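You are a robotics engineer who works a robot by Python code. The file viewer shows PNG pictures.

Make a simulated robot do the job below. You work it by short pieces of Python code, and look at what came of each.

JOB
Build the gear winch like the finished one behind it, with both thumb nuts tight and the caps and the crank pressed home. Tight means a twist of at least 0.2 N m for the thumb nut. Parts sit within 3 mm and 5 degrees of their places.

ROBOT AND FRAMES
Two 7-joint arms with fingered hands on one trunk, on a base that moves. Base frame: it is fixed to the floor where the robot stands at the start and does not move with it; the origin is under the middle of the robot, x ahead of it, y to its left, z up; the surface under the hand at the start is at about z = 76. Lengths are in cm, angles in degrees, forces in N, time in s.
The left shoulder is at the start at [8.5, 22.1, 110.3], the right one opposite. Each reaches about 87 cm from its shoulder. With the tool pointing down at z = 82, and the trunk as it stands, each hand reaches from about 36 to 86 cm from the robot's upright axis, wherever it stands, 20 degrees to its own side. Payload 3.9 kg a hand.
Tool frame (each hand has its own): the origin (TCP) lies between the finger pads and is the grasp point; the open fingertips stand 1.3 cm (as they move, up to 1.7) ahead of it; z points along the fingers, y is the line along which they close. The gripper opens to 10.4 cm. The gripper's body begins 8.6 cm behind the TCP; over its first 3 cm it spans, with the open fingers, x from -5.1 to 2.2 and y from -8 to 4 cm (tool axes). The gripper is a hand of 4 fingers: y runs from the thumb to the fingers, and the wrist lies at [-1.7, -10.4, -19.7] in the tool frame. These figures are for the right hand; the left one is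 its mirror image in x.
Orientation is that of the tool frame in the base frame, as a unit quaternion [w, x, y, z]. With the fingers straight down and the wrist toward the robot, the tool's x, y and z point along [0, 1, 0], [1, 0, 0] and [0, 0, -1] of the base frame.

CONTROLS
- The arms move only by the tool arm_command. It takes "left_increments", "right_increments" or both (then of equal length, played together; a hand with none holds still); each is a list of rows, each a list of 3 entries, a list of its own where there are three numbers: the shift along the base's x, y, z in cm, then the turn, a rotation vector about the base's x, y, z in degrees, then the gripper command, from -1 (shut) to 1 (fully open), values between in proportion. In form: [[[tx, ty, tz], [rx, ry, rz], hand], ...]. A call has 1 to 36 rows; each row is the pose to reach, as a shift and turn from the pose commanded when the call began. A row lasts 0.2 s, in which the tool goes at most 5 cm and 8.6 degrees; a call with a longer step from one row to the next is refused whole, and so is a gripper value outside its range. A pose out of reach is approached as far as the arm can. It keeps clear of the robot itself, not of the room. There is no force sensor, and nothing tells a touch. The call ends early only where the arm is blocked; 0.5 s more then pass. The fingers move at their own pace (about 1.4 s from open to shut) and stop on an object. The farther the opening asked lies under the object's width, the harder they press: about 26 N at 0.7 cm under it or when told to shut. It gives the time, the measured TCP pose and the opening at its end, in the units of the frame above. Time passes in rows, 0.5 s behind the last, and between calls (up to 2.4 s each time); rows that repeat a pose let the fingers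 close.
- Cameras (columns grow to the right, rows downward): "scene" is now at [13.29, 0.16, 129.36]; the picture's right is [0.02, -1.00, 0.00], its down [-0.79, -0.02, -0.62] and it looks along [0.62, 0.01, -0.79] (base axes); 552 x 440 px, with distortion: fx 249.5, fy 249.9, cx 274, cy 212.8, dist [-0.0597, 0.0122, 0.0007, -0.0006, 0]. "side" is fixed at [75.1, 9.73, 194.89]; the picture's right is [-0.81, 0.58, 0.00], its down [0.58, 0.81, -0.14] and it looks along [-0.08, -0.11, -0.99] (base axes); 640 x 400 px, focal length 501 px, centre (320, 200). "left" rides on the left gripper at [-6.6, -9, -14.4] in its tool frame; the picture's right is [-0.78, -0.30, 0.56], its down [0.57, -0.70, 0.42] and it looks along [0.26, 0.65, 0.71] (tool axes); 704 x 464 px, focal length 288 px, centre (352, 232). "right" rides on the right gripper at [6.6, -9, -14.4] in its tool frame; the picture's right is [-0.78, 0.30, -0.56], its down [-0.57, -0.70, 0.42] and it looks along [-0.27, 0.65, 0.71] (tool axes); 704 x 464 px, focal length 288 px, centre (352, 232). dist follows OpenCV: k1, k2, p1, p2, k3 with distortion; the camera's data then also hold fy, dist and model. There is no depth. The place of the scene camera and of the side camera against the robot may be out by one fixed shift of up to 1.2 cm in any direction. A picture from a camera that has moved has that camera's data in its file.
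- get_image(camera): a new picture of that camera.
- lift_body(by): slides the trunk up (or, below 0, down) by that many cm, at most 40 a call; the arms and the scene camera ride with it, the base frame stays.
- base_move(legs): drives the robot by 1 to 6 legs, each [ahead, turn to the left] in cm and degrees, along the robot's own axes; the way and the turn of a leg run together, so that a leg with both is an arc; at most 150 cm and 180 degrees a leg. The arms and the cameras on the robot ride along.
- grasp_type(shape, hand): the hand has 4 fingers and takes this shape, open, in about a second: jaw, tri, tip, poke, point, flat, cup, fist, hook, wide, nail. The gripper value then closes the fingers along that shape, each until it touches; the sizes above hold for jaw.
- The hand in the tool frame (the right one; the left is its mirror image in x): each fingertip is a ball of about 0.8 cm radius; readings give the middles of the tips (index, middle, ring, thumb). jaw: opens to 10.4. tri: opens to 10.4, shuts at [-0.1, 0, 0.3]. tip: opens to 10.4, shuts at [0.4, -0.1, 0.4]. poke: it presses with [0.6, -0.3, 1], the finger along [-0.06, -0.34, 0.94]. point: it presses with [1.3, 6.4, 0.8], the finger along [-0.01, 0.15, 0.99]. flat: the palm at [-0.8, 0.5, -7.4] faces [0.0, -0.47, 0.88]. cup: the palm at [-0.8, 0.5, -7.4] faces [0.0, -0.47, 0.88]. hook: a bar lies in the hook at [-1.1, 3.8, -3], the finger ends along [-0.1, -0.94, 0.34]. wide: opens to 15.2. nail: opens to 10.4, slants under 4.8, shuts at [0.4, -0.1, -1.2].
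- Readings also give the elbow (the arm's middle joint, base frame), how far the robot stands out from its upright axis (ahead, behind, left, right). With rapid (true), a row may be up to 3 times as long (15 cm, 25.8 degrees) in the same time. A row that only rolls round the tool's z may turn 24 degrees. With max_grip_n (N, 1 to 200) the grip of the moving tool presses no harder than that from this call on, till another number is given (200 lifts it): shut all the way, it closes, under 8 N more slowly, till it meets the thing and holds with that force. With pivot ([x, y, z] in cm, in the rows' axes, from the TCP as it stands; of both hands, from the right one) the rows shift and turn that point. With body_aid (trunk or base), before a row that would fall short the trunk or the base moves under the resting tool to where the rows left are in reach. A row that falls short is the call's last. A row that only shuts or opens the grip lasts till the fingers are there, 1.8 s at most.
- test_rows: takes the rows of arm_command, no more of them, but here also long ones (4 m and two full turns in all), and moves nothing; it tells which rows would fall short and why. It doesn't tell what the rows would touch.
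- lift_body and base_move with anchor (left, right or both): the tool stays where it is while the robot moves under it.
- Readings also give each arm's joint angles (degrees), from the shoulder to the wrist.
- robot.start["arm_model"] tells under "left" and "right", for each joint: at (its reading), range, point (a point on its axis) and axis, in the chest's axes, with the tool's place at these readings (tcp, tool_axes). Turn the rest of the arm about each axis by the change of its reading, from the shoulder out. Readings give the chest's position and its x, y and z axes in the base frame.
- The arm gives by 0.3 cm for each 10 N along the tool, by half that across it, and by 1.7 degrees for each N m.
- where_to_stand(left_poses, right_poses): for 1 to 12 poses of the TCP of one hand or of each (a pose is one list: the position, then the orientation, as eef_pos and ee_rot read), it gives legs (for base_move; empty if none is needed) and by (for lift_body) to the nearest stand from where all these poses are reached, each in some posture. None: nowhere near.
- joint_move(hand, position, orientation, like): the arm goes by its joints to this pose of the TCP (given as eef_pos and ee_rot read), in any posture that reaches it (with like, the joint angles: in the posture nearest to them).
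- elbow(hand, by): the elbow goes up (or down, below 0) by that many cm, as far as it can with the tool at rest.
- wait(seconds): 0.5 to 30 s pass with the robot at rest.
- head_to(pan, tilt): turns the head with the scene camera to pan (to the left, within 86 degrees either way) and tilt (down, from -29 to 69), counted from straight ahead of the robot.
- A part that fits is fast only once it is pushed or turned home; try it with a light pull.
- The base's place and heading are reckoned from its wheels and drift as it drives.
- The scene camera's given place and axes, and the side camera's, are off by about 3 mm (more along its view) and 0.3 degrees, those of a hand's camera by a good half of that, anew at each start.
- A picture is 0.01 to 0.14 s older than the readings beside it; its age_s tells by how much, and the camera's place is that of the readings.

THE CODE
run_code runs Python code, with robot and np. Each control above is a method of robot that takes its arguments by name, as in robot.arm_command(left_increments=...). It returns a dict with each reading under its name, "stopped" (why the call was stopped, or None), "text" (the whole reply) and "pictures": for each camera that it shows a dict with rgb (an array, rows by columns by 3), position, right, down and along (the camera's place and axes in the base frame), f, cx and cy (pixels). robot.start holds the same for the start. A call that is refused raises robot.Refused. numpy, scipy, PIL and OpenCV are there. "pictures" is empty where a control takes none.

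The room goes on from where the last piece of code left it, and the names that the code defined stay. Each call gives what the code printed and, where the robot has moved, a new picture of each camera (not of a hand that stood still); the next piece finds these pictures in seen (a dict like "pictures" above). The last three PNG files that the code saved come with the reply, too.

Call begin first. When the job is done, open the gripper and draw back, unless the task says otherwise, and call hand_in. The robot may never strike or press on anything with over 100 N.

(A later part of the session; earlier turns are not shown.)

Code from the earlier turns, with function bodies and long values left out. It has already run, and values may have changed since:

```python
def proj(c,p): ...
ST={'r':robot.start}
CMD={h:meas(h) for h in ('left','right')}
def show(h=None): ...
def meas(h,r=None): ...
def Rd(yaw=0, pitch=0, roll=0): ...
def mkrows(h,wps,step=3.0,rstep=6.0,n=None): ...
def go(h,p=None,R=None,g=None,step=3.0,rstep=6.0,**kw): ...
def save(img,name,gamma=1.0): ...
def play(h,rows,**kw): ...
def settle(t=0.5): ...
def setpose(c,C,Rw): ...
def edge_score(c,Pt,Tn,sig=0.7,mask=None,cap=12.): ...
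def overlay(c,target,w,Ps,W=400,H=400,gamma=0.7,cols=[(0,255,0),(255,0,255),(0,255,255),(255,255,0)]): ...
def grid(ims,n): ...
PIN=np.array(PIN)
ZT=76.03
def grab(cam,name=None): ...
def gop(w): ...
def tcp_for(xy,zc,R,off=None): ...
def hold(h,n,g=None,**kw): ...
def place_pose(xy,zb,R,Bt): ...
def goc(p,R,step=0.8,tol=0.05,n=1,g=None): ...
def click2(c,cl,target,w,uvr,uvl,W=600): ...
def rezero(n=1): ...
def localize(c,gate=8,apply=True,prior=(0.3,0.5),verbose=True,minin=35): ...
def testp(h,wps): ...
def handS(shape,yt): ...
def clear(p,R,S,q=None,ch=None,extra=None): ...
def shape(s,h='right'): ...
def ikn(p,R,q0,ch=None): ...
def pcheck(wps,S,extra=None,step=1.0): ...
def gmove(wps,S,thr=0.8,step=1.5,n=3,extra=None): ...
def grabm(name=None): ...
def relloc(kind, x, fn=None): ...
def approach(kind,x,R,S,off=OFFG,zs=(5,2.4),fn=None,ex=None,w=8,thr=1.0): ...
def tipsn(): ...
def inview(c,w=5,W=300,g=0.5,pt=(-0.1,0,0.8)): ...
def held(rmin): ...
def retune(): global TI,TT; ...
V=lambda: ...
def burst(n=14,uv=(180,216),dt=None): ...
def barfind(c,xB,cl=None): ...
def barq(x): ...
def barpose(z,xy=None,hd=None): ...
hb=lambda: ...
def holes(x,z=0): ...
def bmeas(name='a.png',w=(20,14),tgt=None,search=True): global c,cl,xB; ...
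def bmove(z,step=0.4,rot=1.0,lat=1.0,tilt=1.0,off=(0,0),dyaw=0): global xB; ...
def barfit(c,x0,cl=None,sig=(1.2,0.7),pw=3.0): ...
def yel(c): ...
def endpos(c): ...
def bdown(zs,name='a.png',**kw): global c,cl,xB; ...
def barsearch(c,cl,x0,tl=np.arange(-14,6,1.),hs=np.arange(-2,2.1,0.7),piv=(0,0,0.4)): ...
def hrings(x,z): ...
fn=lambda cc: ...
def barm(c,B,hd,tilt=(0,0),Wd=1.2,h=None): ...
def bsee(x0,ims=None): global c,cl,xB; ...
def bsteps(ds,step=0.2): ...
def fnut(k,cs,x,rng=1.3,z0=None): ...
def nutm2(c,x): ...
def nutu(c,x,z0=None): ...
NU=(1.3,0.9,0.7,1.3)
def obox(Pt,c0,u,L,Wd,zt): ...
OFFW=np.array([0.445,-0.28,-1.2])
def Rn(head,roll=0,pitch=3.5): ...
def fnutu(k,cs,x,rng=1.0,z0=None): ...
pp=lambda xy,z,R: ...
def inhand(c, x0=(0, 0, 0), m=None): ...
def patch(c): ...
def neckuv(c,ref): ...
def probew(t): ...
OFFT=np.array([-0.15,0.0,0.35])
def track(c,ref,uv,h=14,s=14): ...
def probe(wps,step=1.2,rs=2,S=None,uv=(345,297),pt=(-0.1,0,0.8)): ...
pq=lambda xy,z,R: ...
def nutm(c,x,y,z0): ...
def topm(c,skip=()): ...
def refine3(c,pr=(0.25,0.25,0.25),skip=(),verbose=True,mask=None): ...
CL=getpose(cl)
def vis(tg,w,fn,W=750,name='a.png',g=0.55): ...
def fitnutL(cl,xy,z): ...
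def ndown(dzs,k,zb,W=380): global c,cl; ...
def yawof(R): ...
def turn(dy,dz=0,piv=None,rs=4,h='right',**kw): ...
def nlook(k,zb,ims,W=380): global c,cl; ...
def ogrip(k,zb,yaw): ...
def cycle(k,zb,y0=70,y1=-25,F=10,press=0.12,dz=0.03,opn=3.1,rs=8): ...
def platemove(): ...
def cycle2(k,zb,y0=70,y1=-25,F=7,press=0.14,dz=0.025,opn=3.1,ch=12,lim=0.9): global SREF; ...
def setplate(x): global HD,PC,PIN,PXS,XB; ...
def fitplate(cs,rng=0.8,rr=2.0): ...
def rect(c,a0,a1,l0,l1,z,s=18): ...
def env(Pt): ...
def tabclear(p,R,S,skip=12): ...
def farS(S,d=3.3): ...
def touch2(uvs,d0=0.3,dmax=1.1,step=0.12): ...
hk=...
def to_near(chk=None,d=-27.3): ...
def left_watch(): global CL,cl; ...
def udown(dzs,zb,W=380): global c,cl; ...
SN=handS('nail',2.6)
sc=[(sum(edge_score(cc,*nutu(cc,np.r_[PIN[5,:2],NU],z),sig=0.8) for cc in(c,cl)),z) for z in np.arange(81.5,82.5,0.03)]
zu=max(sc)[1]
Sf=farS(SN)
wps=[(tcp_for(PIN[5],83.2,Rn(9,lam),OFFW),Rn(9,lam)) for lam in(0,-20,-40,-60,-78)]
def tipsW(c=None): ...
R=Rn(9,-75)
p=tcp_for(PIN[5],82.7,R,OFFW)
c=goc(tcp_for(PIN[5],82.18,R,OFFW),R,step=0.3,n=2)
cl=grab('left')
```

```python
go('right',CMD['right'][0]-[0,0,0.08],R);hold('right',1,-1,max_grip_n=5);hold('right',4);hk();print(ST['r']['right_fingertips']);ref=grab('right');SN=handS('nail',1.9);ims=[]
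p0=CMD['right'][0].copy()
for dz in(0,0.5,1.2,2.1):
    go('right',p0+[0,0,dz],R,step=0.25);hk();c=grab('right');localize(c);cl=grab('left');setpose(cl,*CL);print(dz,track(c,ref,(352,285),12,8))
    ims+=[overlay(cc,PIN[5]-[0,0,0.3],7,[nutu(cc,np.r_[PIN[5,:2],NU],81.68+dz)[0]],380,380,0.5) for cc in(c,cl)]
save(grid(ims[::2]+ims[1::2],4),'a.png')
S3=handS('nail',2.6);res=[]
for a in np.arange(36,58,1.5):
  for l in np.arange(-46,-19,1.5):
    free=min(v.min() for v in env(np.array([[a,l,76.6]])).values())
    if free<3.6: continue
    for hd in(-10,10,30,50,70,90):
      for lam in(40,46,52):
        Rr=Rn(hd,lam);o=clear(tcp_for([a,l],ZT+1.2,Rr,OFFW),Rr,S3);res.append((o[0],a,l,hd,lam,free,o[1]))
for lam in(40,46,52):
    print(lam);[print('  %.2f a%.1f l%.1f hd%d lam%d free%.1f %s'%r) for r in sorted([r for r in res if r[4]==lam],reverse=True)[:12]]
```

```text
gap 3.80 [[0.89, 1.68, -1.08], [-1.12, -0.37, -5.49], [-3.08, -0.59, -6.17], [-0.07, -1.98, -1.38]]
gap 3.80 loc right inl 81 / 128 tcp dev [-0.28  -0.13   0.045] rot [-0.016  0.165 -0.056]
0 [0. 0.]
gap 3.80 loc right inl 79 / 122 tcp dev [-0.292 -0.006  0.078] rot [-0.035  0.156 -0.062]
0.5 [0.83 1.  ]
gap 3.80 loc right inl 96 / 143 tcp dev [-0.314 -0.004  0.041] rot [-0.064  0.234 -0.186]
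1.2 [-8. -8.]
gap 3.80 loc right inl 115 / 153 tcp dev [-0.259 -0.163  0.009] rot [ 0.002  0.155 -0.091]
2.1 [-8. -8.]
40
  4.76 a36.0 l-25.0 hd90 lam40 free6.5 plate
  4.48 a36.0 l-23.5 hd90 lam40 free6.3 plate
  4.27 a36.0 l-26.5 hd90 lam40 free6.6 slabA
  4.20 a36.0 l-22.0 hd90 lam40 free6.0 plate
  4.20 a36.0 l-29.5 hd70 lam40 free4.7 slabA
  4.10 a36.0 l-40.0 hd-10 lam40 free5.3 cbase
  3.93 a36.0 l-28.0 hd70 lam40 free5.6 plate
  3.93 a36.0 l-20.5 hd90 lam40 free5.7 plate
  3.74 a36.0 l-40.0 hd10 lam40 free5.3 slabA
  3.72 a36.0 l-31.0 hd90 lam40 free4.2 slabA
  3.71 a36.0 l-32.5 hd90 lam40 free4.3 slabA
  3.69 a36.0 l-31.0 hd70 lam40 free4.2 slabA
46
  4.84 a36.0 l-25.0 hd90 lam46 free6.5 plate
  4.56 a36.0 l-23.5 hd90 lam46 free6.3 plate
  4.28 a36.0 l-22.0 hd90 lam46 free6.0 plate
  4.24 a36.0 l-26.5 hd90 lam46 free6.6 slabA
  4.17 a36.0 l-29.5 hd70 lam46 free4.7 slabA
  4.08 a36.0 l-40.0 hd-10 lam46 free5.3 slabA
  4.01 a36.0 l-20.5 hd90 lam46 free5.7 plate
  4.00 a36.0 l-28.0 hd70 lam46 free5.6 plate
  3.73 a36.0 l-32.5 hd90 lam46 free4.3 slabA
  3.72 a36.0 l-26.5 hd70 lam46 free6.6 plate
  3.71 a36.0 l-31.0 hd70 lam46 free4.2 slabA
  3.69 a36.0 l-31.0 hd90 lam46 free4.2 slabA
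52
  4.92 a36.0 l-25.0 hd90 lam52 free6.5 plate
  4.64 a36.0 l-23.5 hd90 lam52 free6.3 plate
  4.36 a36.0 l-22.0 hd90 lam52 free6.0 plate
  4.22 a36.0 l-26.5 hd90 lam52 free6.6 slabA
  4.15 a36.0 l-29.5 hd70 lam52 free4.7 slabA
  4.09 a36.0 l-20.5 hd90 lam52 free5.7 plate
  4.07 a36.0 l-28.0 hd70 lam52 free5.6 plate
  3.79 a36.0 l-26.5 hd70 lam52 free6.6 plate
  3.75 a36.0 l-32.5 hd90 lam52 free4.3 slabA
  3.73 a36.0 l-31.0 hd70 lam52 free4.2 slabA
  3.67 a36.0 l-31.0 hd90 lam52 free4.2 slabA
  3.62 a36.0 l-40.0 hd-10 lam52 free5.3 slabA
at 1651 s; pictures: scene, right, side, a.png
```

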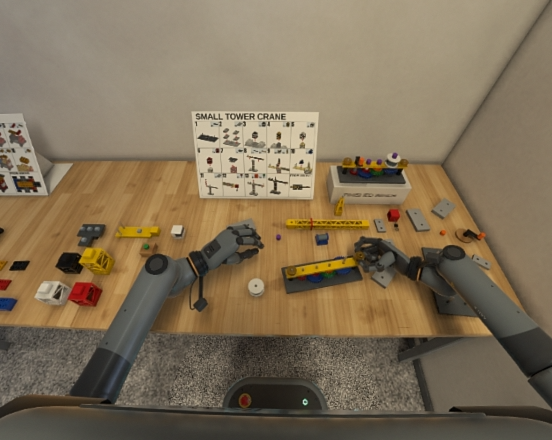

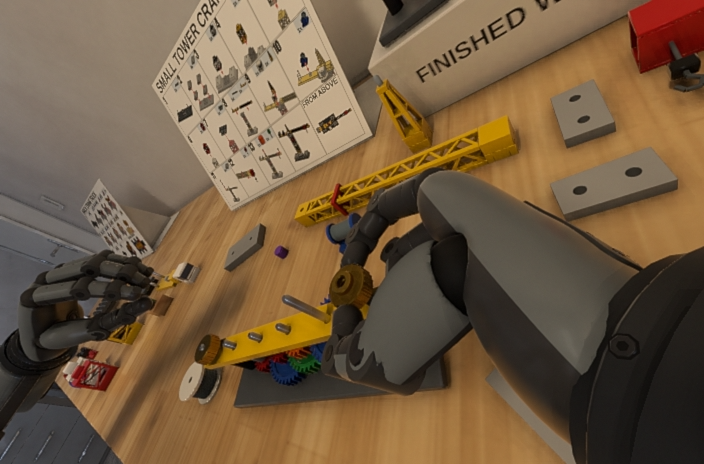

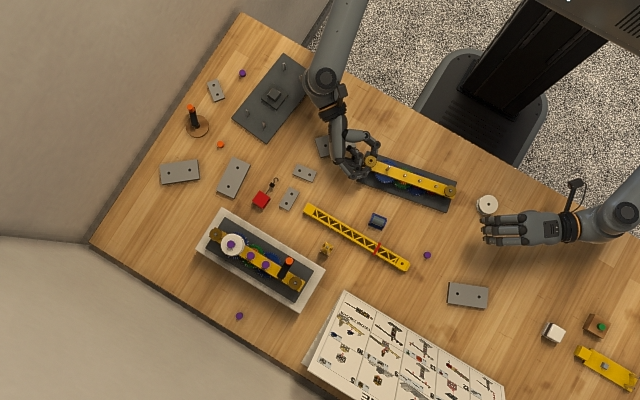

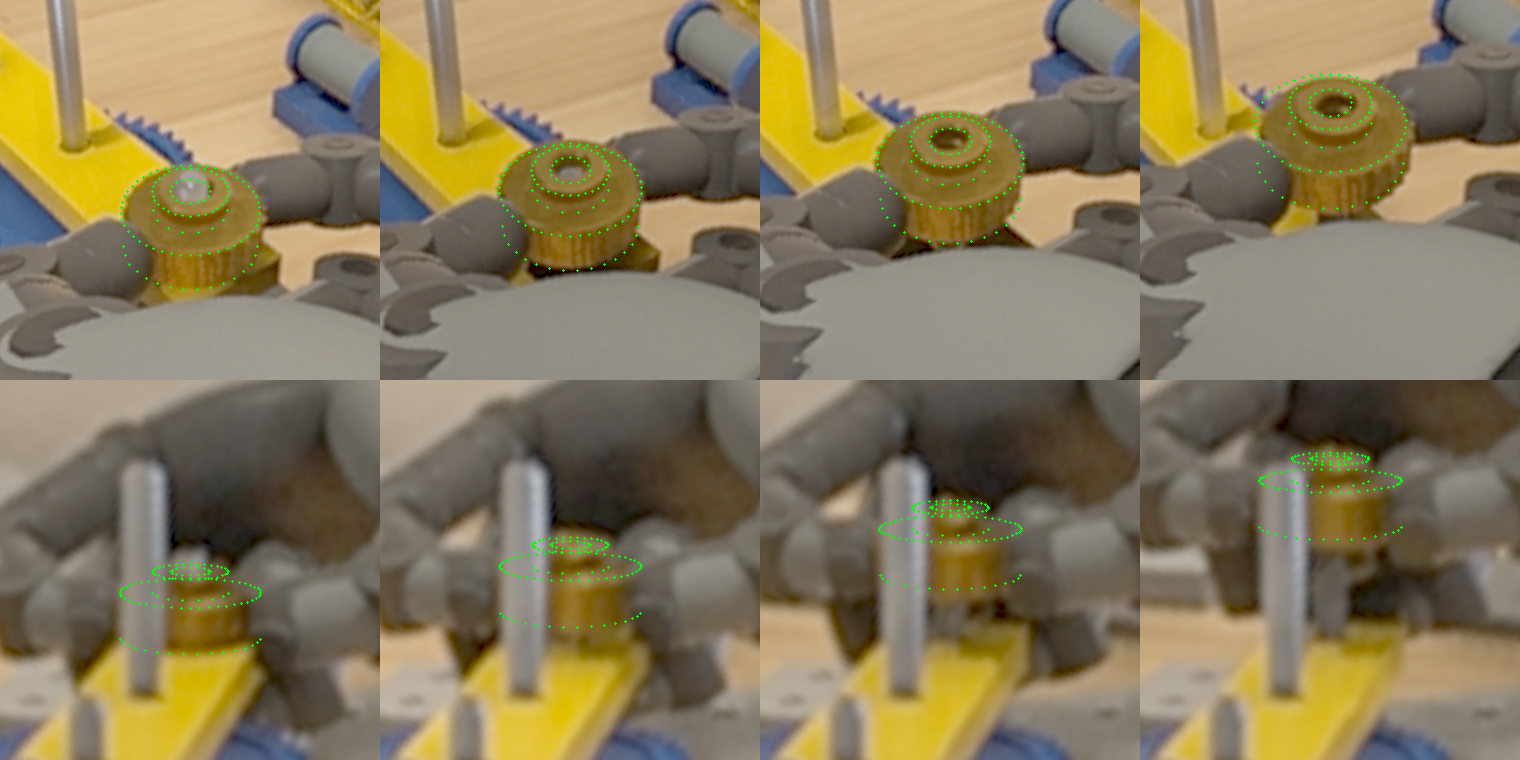

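```python
q0=ST['r']['right_joint angles'];res=[]
for a in np.arange(41,58,1.0):
  for l in np.arange(-46,-19,1.0):
    free=min(v.min() for v in env(np.array([[a,l,76.6]])).values())
    if free<3.2: continue
    for hd in(-10,10,30,50,70,90):
      for lam in(46,52):
        Rr=Rn(hd,lam);o=clear(tcp_for([a,l],ZT+1.2,Rr,OFFW),Rr,S3);res.append((o[0],a,l,hd,lam,free,o[1]))
for lam in(46,52):
  for hd in(-10,10,30,50,70,90):
    for r in sorted([r for r in res if r[4]==lam and r[3]==hd],reverse=True)[:2]:
        Rr=Rn(hd,lam);p=tcp_for(r[1:3],ZT+1.2,Rr,OFFW);q,e=ikn(p,Rr,[-5,40,-25,100,0,-30,20]);print('  %.2f a%.1f l%.1f hd%d lam%d free%.1f %s'%r,'e%.2f'%e,q.round(),'%.1f %s %d'%clear(p,Rr,S3,q))
```

```text
2.75 a44.0 l-42.0 hd-10 lam46 free4.2 slabA e0.00 [-11.  31. -28.  89. -47. -70.  57.] 2.8 slabA 13
  2.60 a41.0 l-42.0 hd-10 lam46 free3.9 slabA e0.00 [-16.  31. -27.  93. -50. -70.  58.] 2.6 slabA 14
  2.59 a46.0 l-42.0 hd10 lam46 free4.1 slabA e0.00 [-15.  36. -24.  91. -52. -48.  55.] 2.6 slabA 13
  2.37 a47.0 l-42.0 hd10 lam46 free4.0 slabB e0.00 [-14.  35. -25.  89. -52. -48.  54.] 2.4 slabB 15
  2.01 a47.0 l-42.0 hd30 lam46 free4.0 slabA e0.00 [-21.  11.   1.  92. -37. -10.   1.] 2.0 slabA 14
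  1.73 a48.0 l-42.0 hd30 lam46 free4.1 slabB e0.00 [-19.  11.   0.  91. -37. -11.   2.] 1.7 slabB 19
  1.50 a48.0 l-42.0 hd50 lam46 free4.1 slabA e0.00 [-21.  34. -11.  90. -15.   2.  -4.] 1.5 slabA 15
  1.36 a49.0 l-42.0 hd50 lam46 free4.5 slabB e0.00 [-19.  35. -11.  89. -15.   1.  -4.] 1.4 slabB 19
  1.57 a57.0 l-27.0 hd70 lam46 free4.0 mybar e0.00 [  0.  40. -34.  83. -12.   2.  -2.] 1.6 mybar 51
  1.45 a57.0 l-28.0 hd70 lam46 free4.0 slabA e0.00 [  0.  41. -34.  82. -12.   4.  -2.] 1.5 slabA 65
  1.64 a57.0 l-27.0 hd90 lam46 free4.0 slabA e0.00 [ 12.  51. -48.  72. -13.  25.   4.] 1.6 slabA 65
  1.49 a56.0 l-27.0 hd90 lam46 free5.0 mybar e0.00 [ 10.  51. -47.  75. -13.  25.   4.] 1.5 mybar 49
  2.32 a44.0 l-42.0 hd-10 lam52 free4.2 plate e0.00 [ -8.  31. -31.  86. -50. -74.  58.] 2.3 plate 65
  2.25 a41.0 l-42.0 hd-10 lam52 free3.9 slabA e0.00 [-13.  32. -31.  90. -52. -74.  59.] 2.2 slabA 14
  2.24 a47.0 l-42.0 hd10 lam52 free4.0 slabB e0.00 [-11.  38. -30.  87. -56. -53.  59.] 2.2 slabB 15
  2.15 a46.0 l-42.0 hd10 lam52 free4.1 slabA e0.00 [-13.  39. -30.  88. -57. -53.  59.] 2.2 slabA 13
  1.73 a48.0 l-42.0 hd30 lam52 free4.1 slabB e0.01 [-13.  50. -31.  86. -69. -34.  73.] 1.7 slabB 19
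  1.66 a47.0 l-42.0 hd30 lam52 free4.0 slabA e0.01 [-14.  51. -31.  87. -70. -35.  75.] 1.7 slabA 14
  1.41 a49.0 l-42.0 hd50 lam52 free4.5 slabB e0.00 [-20.  27.  -7.  87. -17.   5. -13.] 1.4 slabB 19
  1.26 a49.0 l-41.0 hd50 lam52 free3.7 slabA e0.00 [-20.  25.  -7.  88. -18.   5. -13.] 1.3 slabA 14
  1.08 a41.0 l-41.0 hd70 lam52 free4.9 cbase e0.00 [-30.  45. -14.  90. -10.  26. -14.] 1.1 cbase 7
  0.79 a42.0 l-41.0 hd70 lam52 free5.0 slabA e0.00 [-28.  45. -14.  89. -10.  25. -14.] 0.8 slabA 19
  1.30 a41.0 l-40.0 hd90 lam52 free5.5 cbase e0.00 [-20.  58. -26.  80.  -9.  44. -12.] 1.3 cbase 3
  0.94 a56.0 l-28.0 hd90 lam52 free4.9 slabB e0.00 [  6.  48. -41.  73. -12.  28.  -5.] 0.9 slabB 7
at 1651 s; pictures: none, as the robot has not moved
```

```python
xf=np.array([46.5,-42.3]);R2=Rn(9,49)
pz=lambda xy,z,R:(tcp_for(xy,z,R,OFFW),R)
W=[pz([46.8,-25],85.5,Rn(9,-70)),pz([47,-31],84,Rn(9,-35)),pz([47,-38],82,Rn(9,0)),pz(xf,80,Rn(9,28)),pz(xf,78.6,R2)]
pcheck(W,SN);print(testp('right',W));ims=[inview(grab('right'),6,300,pt=OFFW)]
for w in W:
    rows=mkrows('right',[w],0.8,2.0);q=ST['r']['right_joint angles'];qq,e=ikn(*w,q);o=clear(*w,SN,qq)
    if o[0]<1.0: print('guard',o);break
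    play('right',rows);hk();ims.append(inview(grab('right'),6,300,pt=OFFW))
save(grid(ims,len(ims)),'a.png');show('right');print(clear(*meas('right'),SN,ST['r']['right_joint angles']),tabclear(*meas('right'),SN))
```

```text
pcheck (0.98, 'pin5', 10, 67, array([ 46.8, -22.7,  83.8])) ikerr 0.00 [-12.  42. -30.  92. -50. -55.  57.]
every row is in reach
gap 3.88 gap 3.70 gap 3.70 gap 3.70 gap 3.74 right pos [ 47.103 -43.391  78.22 ] dev [0.176 0.086 0.006] drot [0.11  0.324 0.133] open 1.92 elbow [20.62, -35.91, 103.51] j [-11.3, 43.5, -32.5, 92.5, -48.3, -55.9, 58.4]
(np.float64(3.186305374512903), 'cbase', np.int64(10)) (np.float64(2.29), 19)
at 1667 s; pictures: scene, right, side, a.png
```

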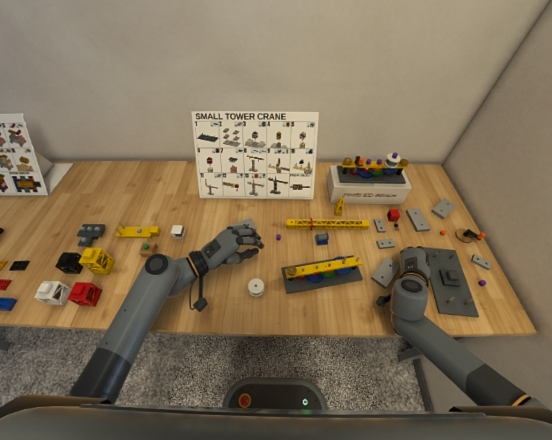

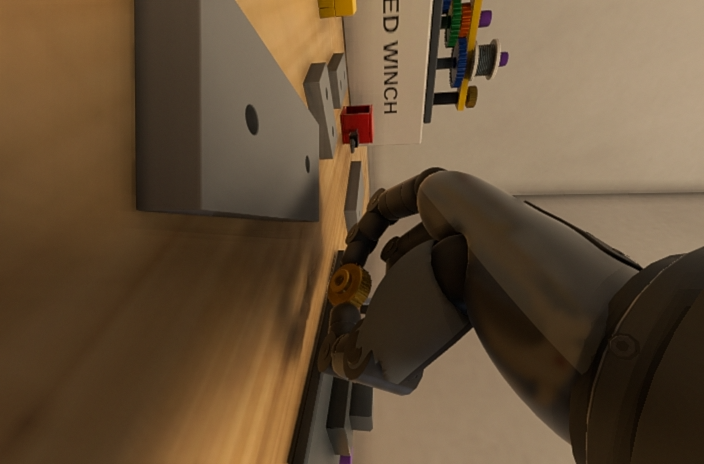

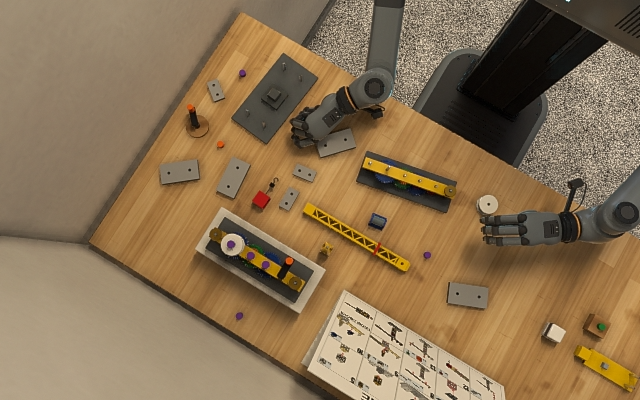

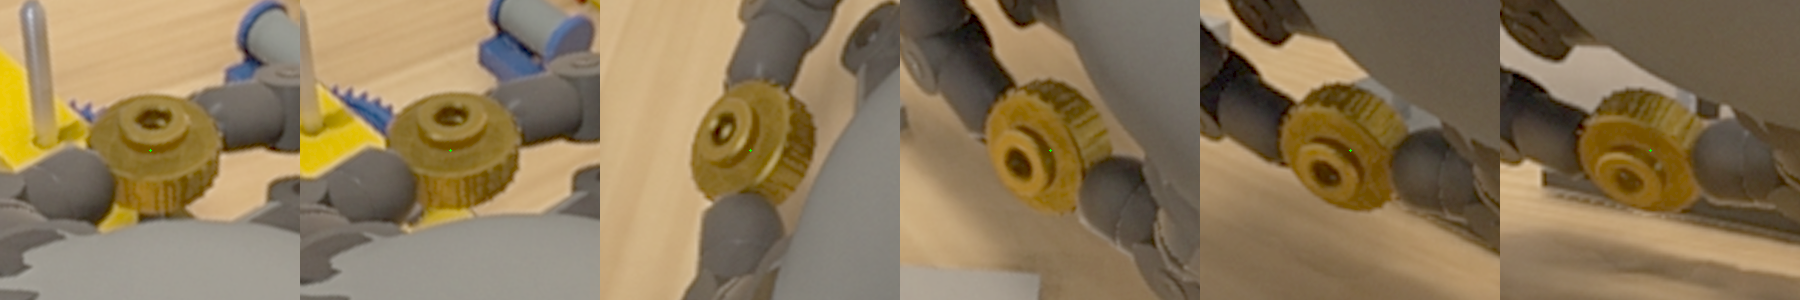

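```python
ref=grab('right');ims=[]
for z in(77.8,77.5,77.3,77.12):
    go('right',*pz(xf,z,R2),step=0.3);hk();c=grab('right');print(z,track(c,ref,(345,285),12,8),meas('right')[0][2]-CMD['right'][0][2],tabclear(*meas('right'),SN),track(c,ref,(137,210),14,80) if 0 else '');ims.append(inview(c,8,450,pt=OFFW))
save(grid(ims,4),'a.png')
```

```text
gap 3.81 77.8 [1.  1.5] -0.11443891465023626 (np.float64(1.37), 19) 
gap 3.81 77.5 [1.   1.17] -0.21443891465023057 (np.float64(0.96), 19) 
gap 3.81 77.3 [1.67 1.33] -0.16443891465023341 (np.float64(0.81), 19) 
gap 3.81 77.12 [1.   1.67] 0.025561085349764312 (np.float64(0.82), 19)
at 1669 s; pictures: scene, right, side, a.png
```

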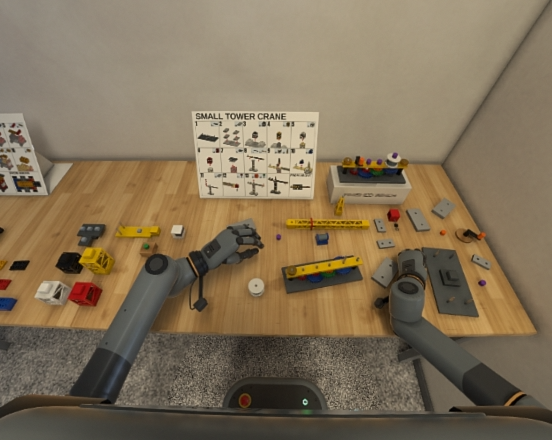

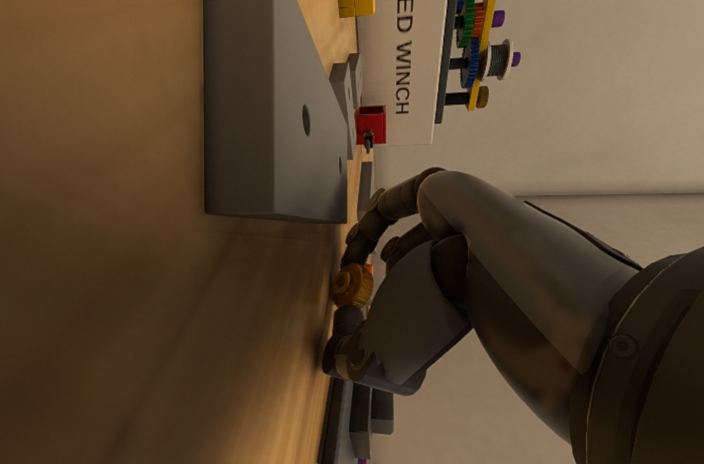

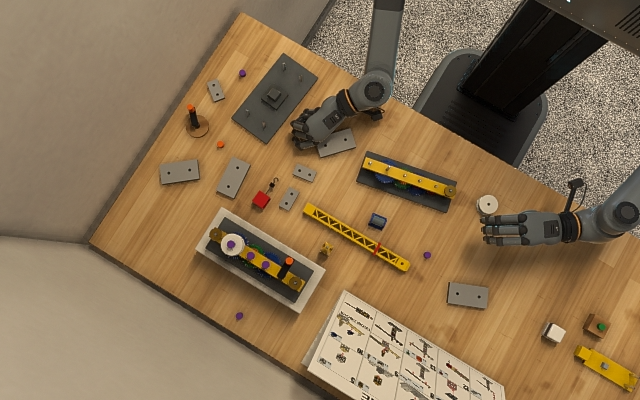

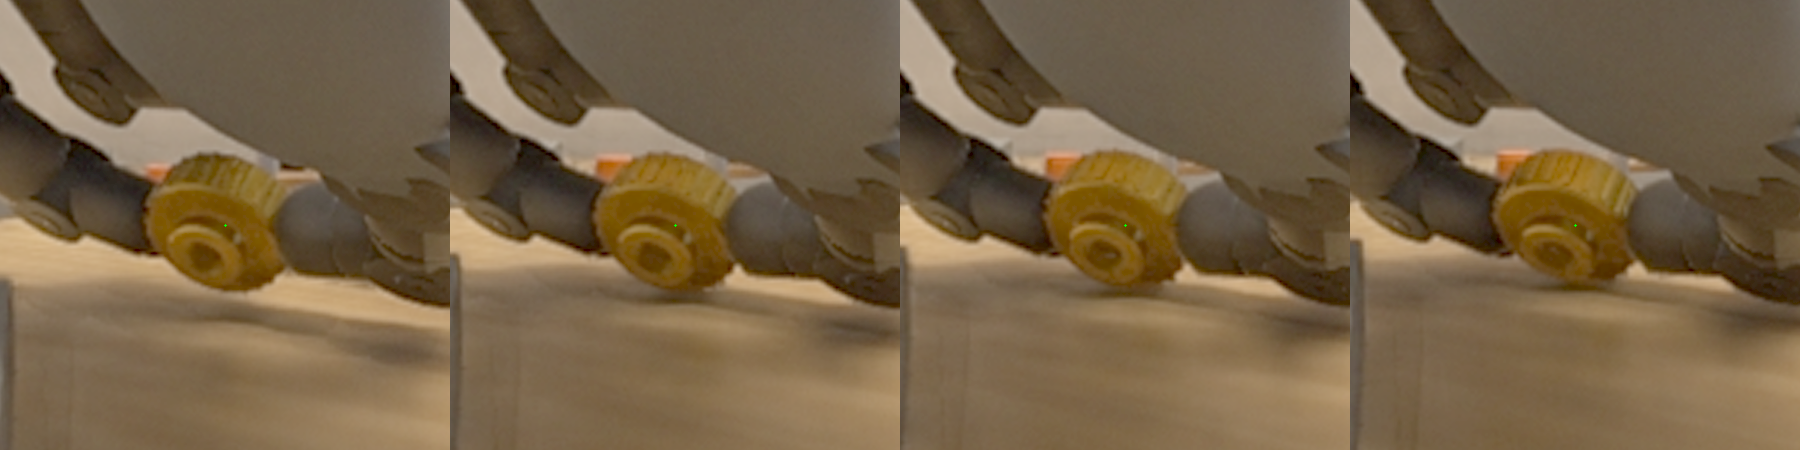

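```python
go('right',*pz(xf,77.25,R2),step=0.3);ims=[]
for w in(2.7,3.4):
    hold('right',1,gop(w));hold('right',2);settle();ims.append(inview(grab('right'),8,600,pt=OFFW));print(ST['r']['right_opening'])
save(grid(ims,2),'a.png')
```

```text
2.82
3.4
at 1674 s; pictures: scene, right, side, a.png
```

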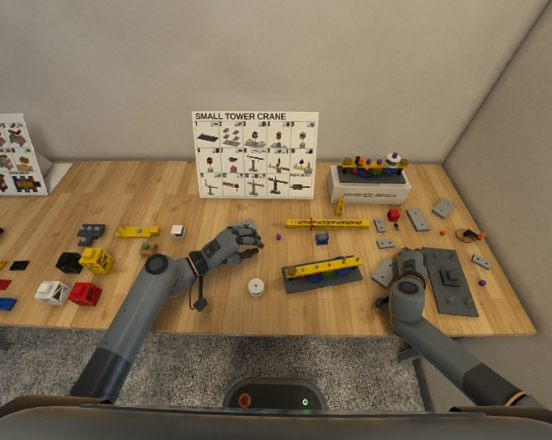

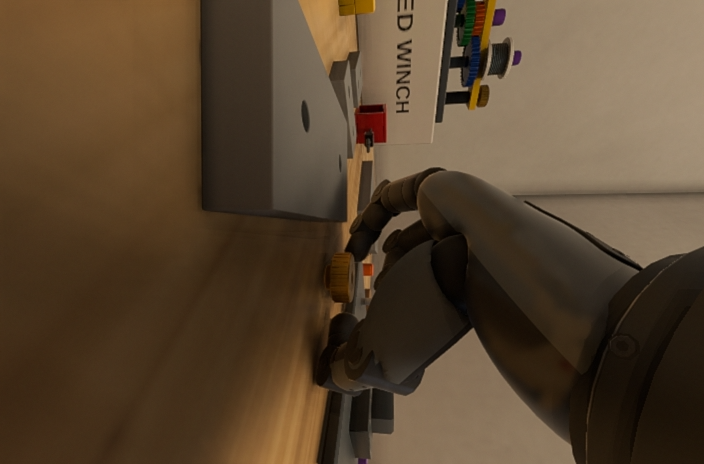

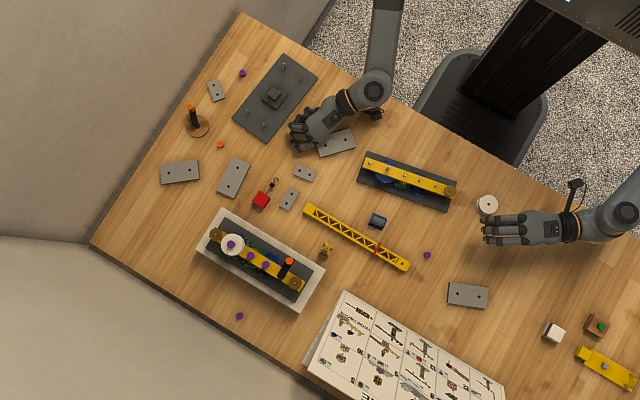

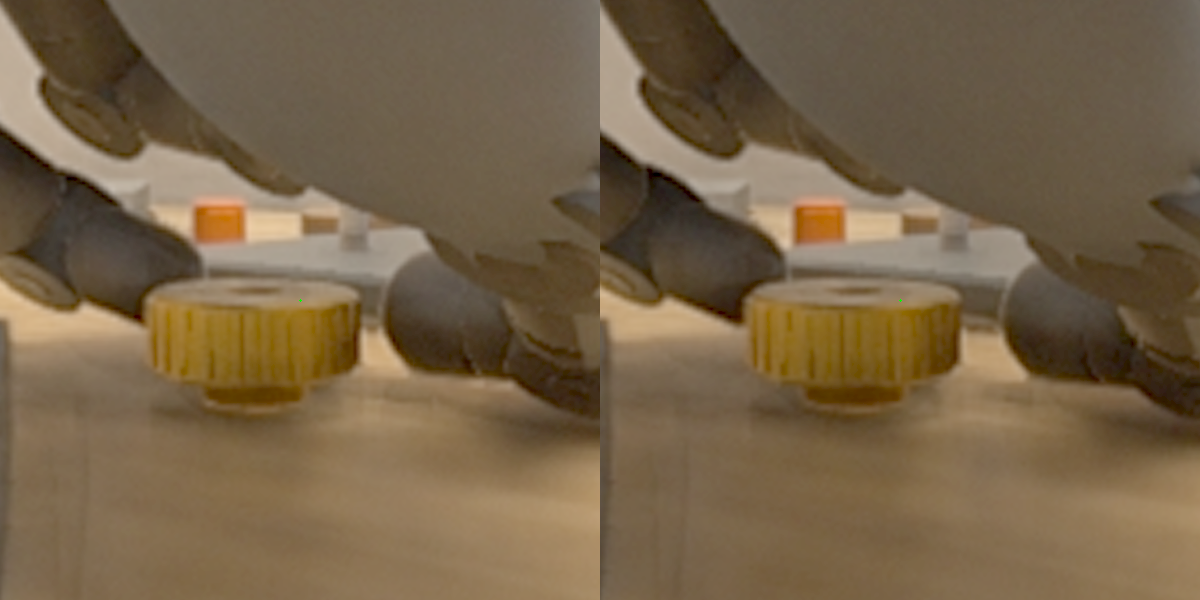

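```python
SN=handS('nail',2.6)
gmove([pz(xf,80,R2),pz(xf+[0,1],84,Rn(15,20)),pz(xf+[0,1],86,Rn(25,0))],SN,thr=0.8,step=1.2)
shape('tri');hold('right',1,gop(4.4),max_grip_n=200);hold('right',2);S=handS('tri',3.0)
x=xf+[0.1,1.0];R=Rd(10);gmove([(tcp_for(x,ZT+8,R,OFFT),R)],S,thr=1.5)
c,x,dz=relloc('nut',x,lambda k,cs,x:fnut(k,cs,x,1.2));print(x)
for yaw in(-20,-10,0,10,20,30): Rr=Rd(yaw);print(yaw,clear(tcp_for(x,ZT+0.8,Rr,OFFT),Rr,S),clear(tcp_for(PIN[5],82.6,Rr,OFFT),Rr,S))
x,dz,ims=approach('nut',x,R,S,OFFT,zs=(5,2.6),fn=lambda k,cs,x:fnut(k,cs,x,0.6),thr=1.0);save(grid(ims,2),'a.png')
```

```text
min clear 2.83 now (np.float64(8.022348699883114), 'cpins', np.int64(25))
min clear 6.48 now (np.float64(6.451243873596465), 'slabA', np.int64(21))
[ 46.5   -41.236]
-20 (np.float64(2.5245662210538637), 'cbase', np.int64(30)) (np.float64(0.7451709624227428), 'mybar', np.int64(32))
-10 (np.float64(3.035395022192389), 'slabA', np.int64(21)) (np.float64(0.8064983852877549), 'mybar', np.int64(32))
0 (np.float64(2.5657004599030606), 'slabA', np.int64(21)) (np.float64(0.9630886796552393), 'mybar', np.int64(32))
10 (np.float64(2.052157237578036), 'slabA', np.int64(21)) (np.float64(1.1510222228628249), 'mybar', np.int64(32))
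20 (np.float64(1.5103101336518772), 'slabA', np.int64(21)) (np.float64(0.979111715350013), 'mybar', np.int64(21))
30 (np.float64(0.9566228981895041), 'slabA', np.int64(21)) (np.float64(0.7198977468396587), 'mybar', np.int64(21))
min clear 3.84 now (np.float64(3.656159608784281), 'slabA', np.int64(21))
[ 46.478 -41.337] -0.1699999999999875 [ 0.049 -0.251  0.429]
min clear 2.37 now (np.float64(2.5578683435519785), 'slabA', np.int64(21))
[ 46.398 -41.15 ] -0.029999999999972715 [ 0.049 -0.251  0.429]
at 1683 s; pictures: scene, right, side, a.png
```

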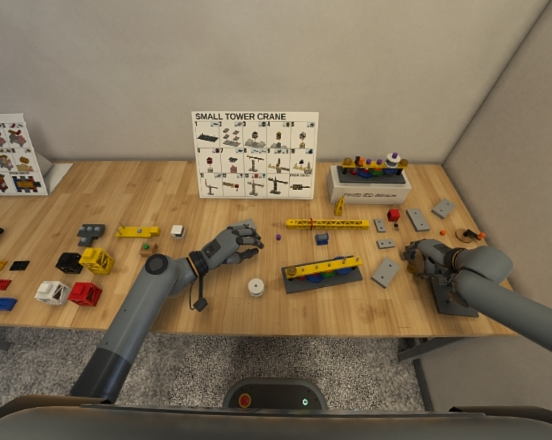

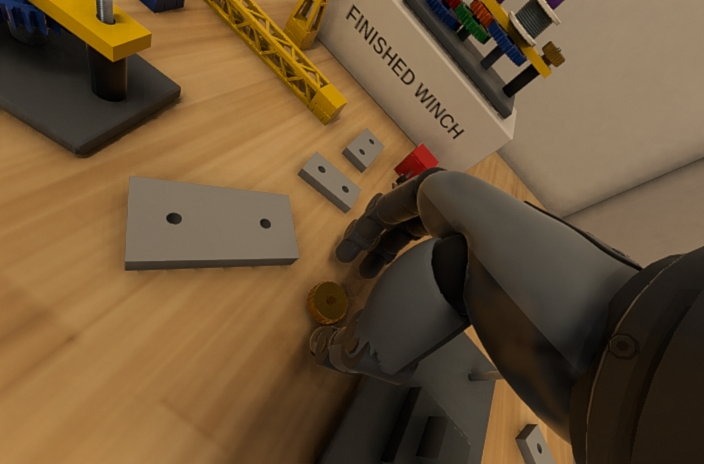

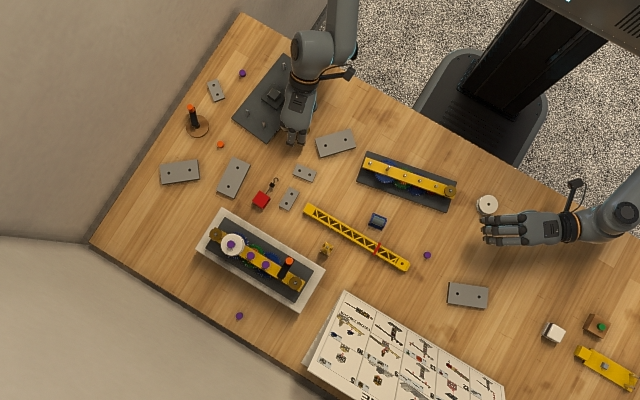

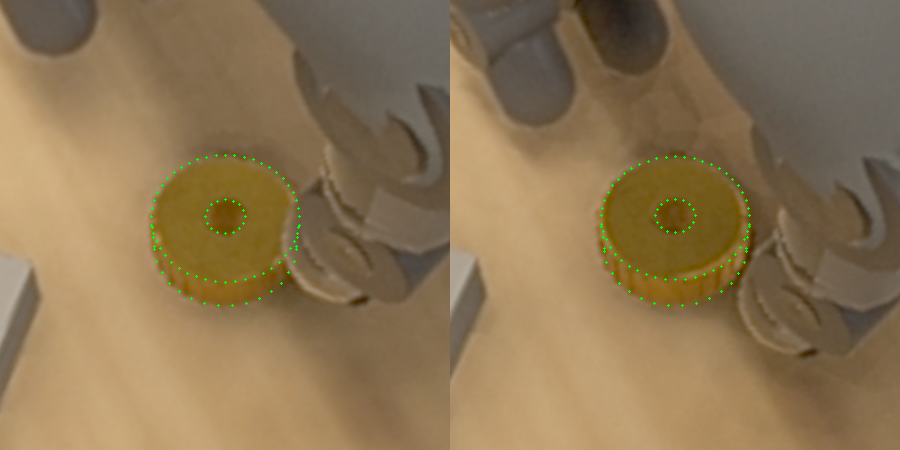

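```python
print(ST['r']['right_fingertips'])
gmove([(tcp_for(x,ZT+1.5,R,OFFT),R)],S,thr=1.0,step=0.6)
c,x,dz=relloc('nut',x,lambda k,cs,x:fnut(k,cs,x,0.4));print(x,dz);go('right',tcp_for(x,ZT+1.5,R,OFFT),R);c=grabm()
uvs=[tuple(proj(c,q).round().astype(int)) for q in([40.3,-31.8,77.2],[46.6,-37.8,77.2])];print(uvs)
d,lag=touch2(uvs);im=inview(grab('right'),7,400)
if lag is not None:
    go('right',CMD['right'][0]+[0,0,lag-0.02]);hold('right',1,-1,max_grip_n=6);hold('right',4);tipsn();ims=[im,inview(grab('right'),7,400)]
    go('right',CMD['right'][0]+[0,0,0.9],step=0.45);ref=grab('right');ims.append(inview(ref,7,400));hk=lambda:held(1.75);hk();S=handS('tri',2.0);save(grid(ims,3),'a.png')
```

```text
[[0.91, 3.01, 0.34], [-1.1, 3.0, 0.39], [-2.97, -0.6, -5.41], [0.02, -3.0, 0.32]]
min clear 1.93 now (np.float64(1.946221574038502), 'slabA', np.int64(21))
[ 46.464 -41.133] -0.13999999999998636
[(np.int64(124), np.int64(264)), (np.int64(305), np.int64(262))]
cmd 0.42 moved 0.158 lag 0.00 z 77.23
cmd 0.54 moved 0.011 lag 0.11 z 77.32
cmd 0.66 moved 0.011 lag 0.22 z 77.31
1.87 [[0.9, 1.64, 0.42], [-1.17, 1.47, 0.4], [0.0, -1.94, 0.25]] [-0.004 -0.036] r 1.904
r 1.93
at 1691 s; pictures: scene, right, side, a.png
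```

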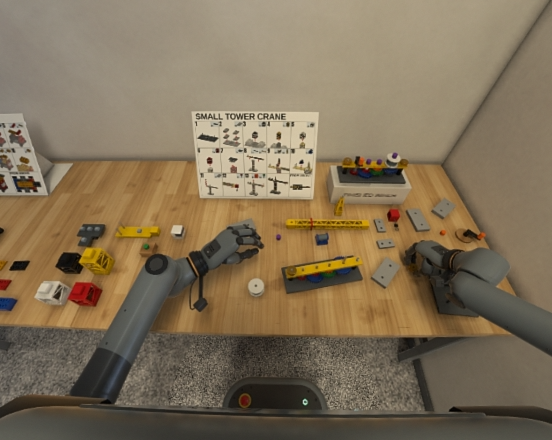

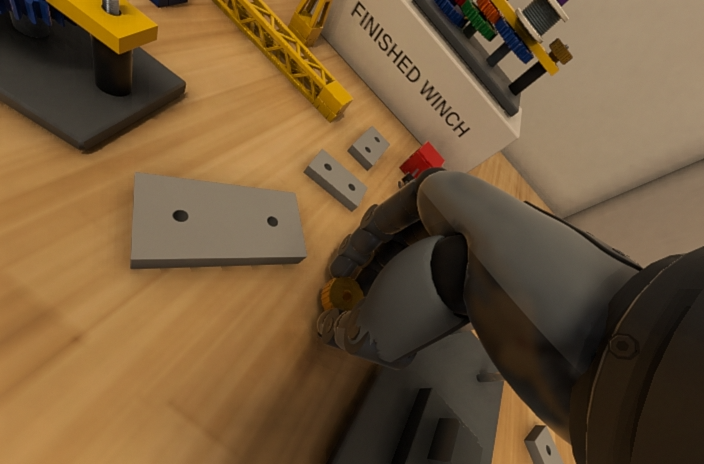

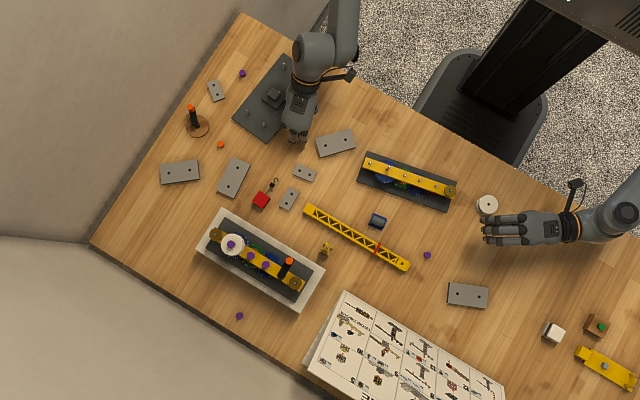

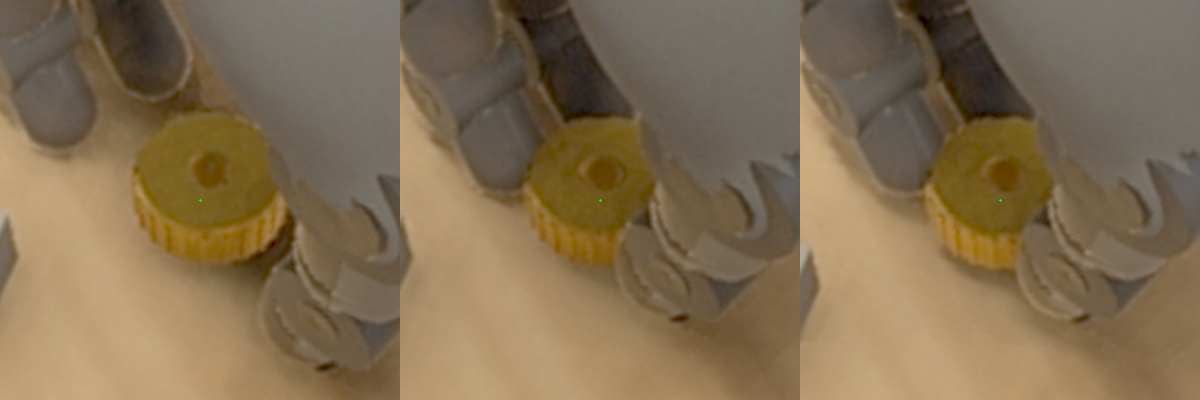

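```python
Bt=np.array([-0.17,-0.06,1.25]);R=Rd(10)
p=place_pose(PIN[5],PIN[5,2]+0.7,R,Bt)
gmove([(CMD['right'][0]+[0,0.5,4],R),([46.5,-32,86.5],R),(p+[0,0,1.2],R)],S,thr=1.0,step=1.0);hk()
R=Rd(25);p=place_pose(PIN[5],PIN[5,2]+0.7,R,Bt);go('right',p+[0,0,0.8],R,rstep=2);retune();rezero();goc(p,R,step=0.6);hk()
tg=PIN[5]+[0,0,1.0]
c=grab('right');localize(c);refine3(c,pr=(0.1,0.1,0.1));cl=grab('left');setpose(cl,*CL)
vis(tg,7,lambda cc:[nutm(cc,*PIN[5,:2],PIN[5,2]+0.7)[0],topm(cc)[0]])
```

```text
min clear 1.73 now (np.float64(2.4905676633377714), 'pin5', np.int64(10))
r 1.86 loc right inl 206 / 273 tcp dev [-0.299  0.023 -0.091] rot [ 0.155  0.132 -0.365]
heading 25.124722821018498
loc right inl 207 / 276 tcp dev [-0.201  0.232  0.03 ] rot [-0.033  0.116 -0.006]
loc right inl 197 / 259 tcp dev [-0.041  0.012 -0.014] rot [0.156 0.184 0.132]
r 1.94 loc right inl 209 / 274 tcp dev [-0.044  0.012 -0.013] rot [0.145 0.176 0.131]
refine3 right [-0.039 -0.012  0.105] score 253 -> 257
at 1700 s; pictures: scene, right, side, a.png
```

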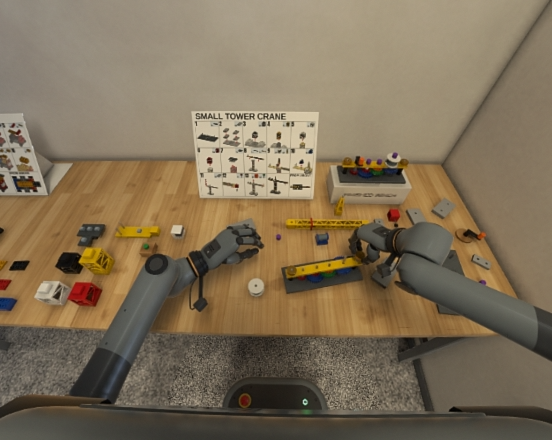

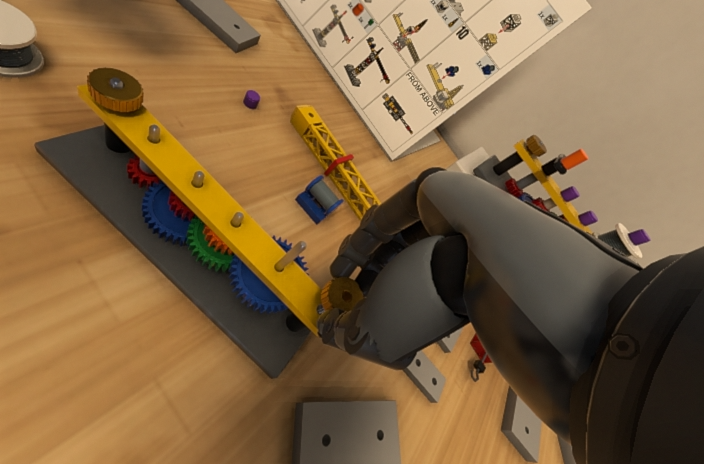

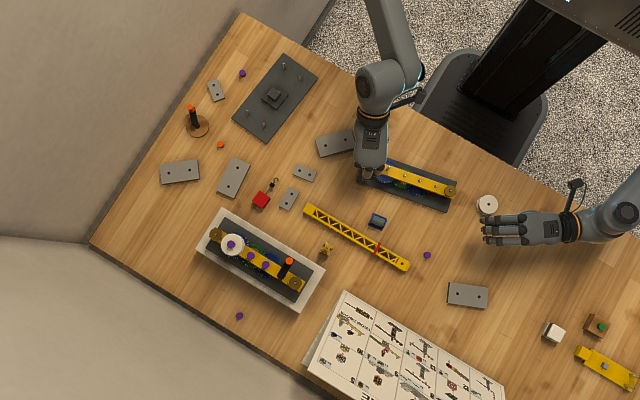

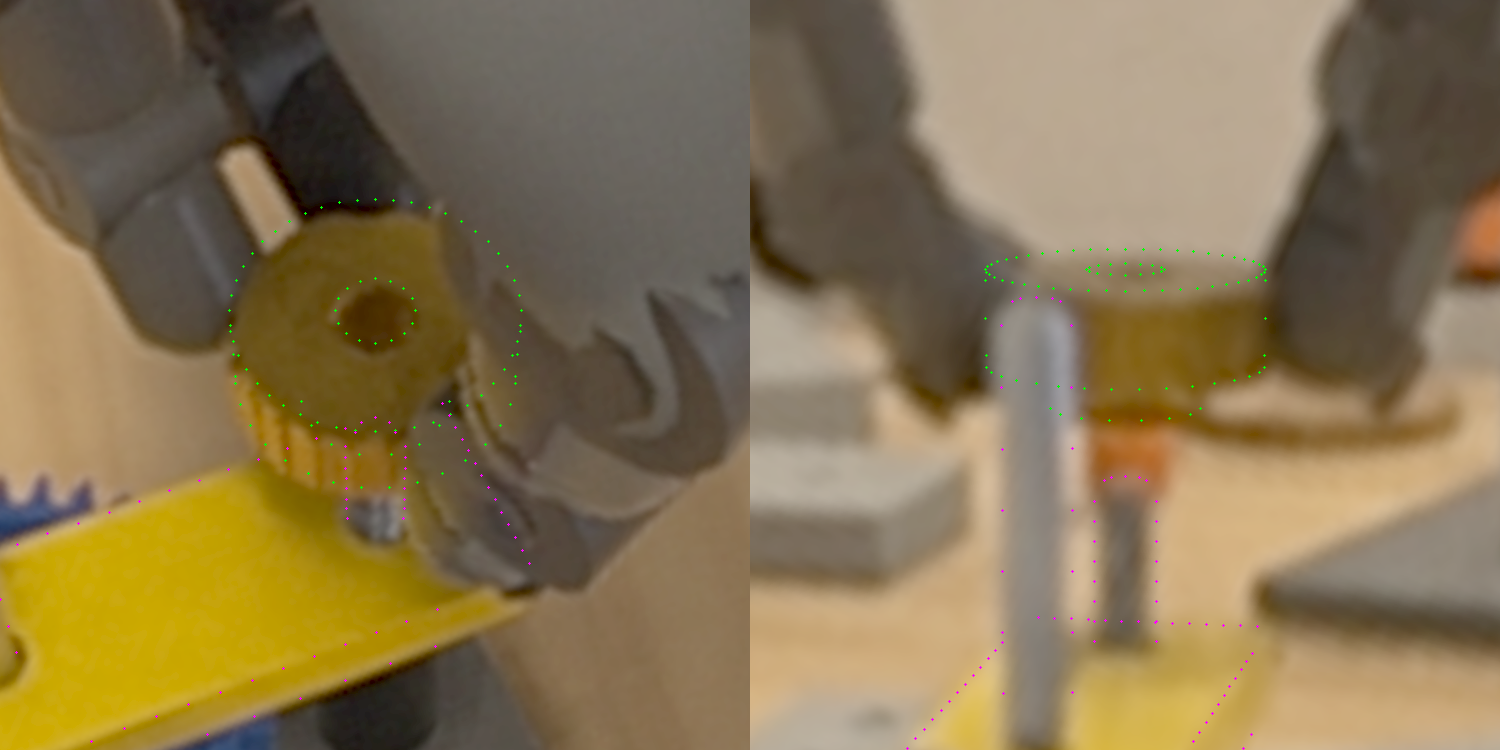

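```python
pt=click2(c,cl,tg,7,(376,318),(1135,272),W=750);d=PIN[5,:2]-pt[:2];h0=pt[2]-1.3-PIN[5,2];print(d,h0)
go('right',CMD['right'][0]+np.r_[d,0],R)
ndown([h0-0.1,h0+0.3,h0+0.7,h0+1.05],5,PIN[5,2]+h0)
```

```text
pt [ 46.395 -23.236  85.285] res [array([0.5, 1.3]), array([-1.1, -0.7])]
[ 0.091 -0.006] 0.6849538661166861
loc right inl 191 / 268 tcp dev [ 0.006 -0.009 -0.099] rot [0.162 0.157 0.112]
0.5849538661166861 expected 83.40 seen [83.299  0.051] 1.81 [[0.8, 1.64, 0.38], [-1.13, 1.54, 0.29], [0.01, -2.02, 0.27]] [-0.078 -0.086] r 1.936
loc right inl 184 / 257 tcp dev [ 0.035 -0.028  0.022] rot [0.17  0.186 0.13 ]
0.9849538661166861 expected 83.00 seen [82.97   0.075] 1.84 [[0.8, 1.64, 0.38], [-1.13, 1.54, 0.29], [0.01, -2.02, 0.27]] [-0.078 -0.086] r 1.936
loc right inl 191 / 261 tcp dev [ 0.051 -0.016  0.036] rot [0.192 0.164 0.153]
1.384953866116686 expected 82.60 seen [82.637  0.069] 1.86 [[0.8, 1.64, 0.38], [-1.13, 1.54, 0.29], [-0.07, -1.95, 0.4]] [-0.08  -0.047] r 1.903
loc right inl 179 / 252 tcp dev [-0.023 -0.009  0.027] rot [0.192 0.163 0.133]
1.7349538661166861 expected 82.25 seen [82.248  0.035] 1.9 [[0.8, 1.64, 0.38], [-1.13, 1.54, 0.29], [-0.07, -1.95, 0.4]] [-0.08  -0.047] r 1.903
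at 1704 s; pictures: scene, right, side, a.png
```

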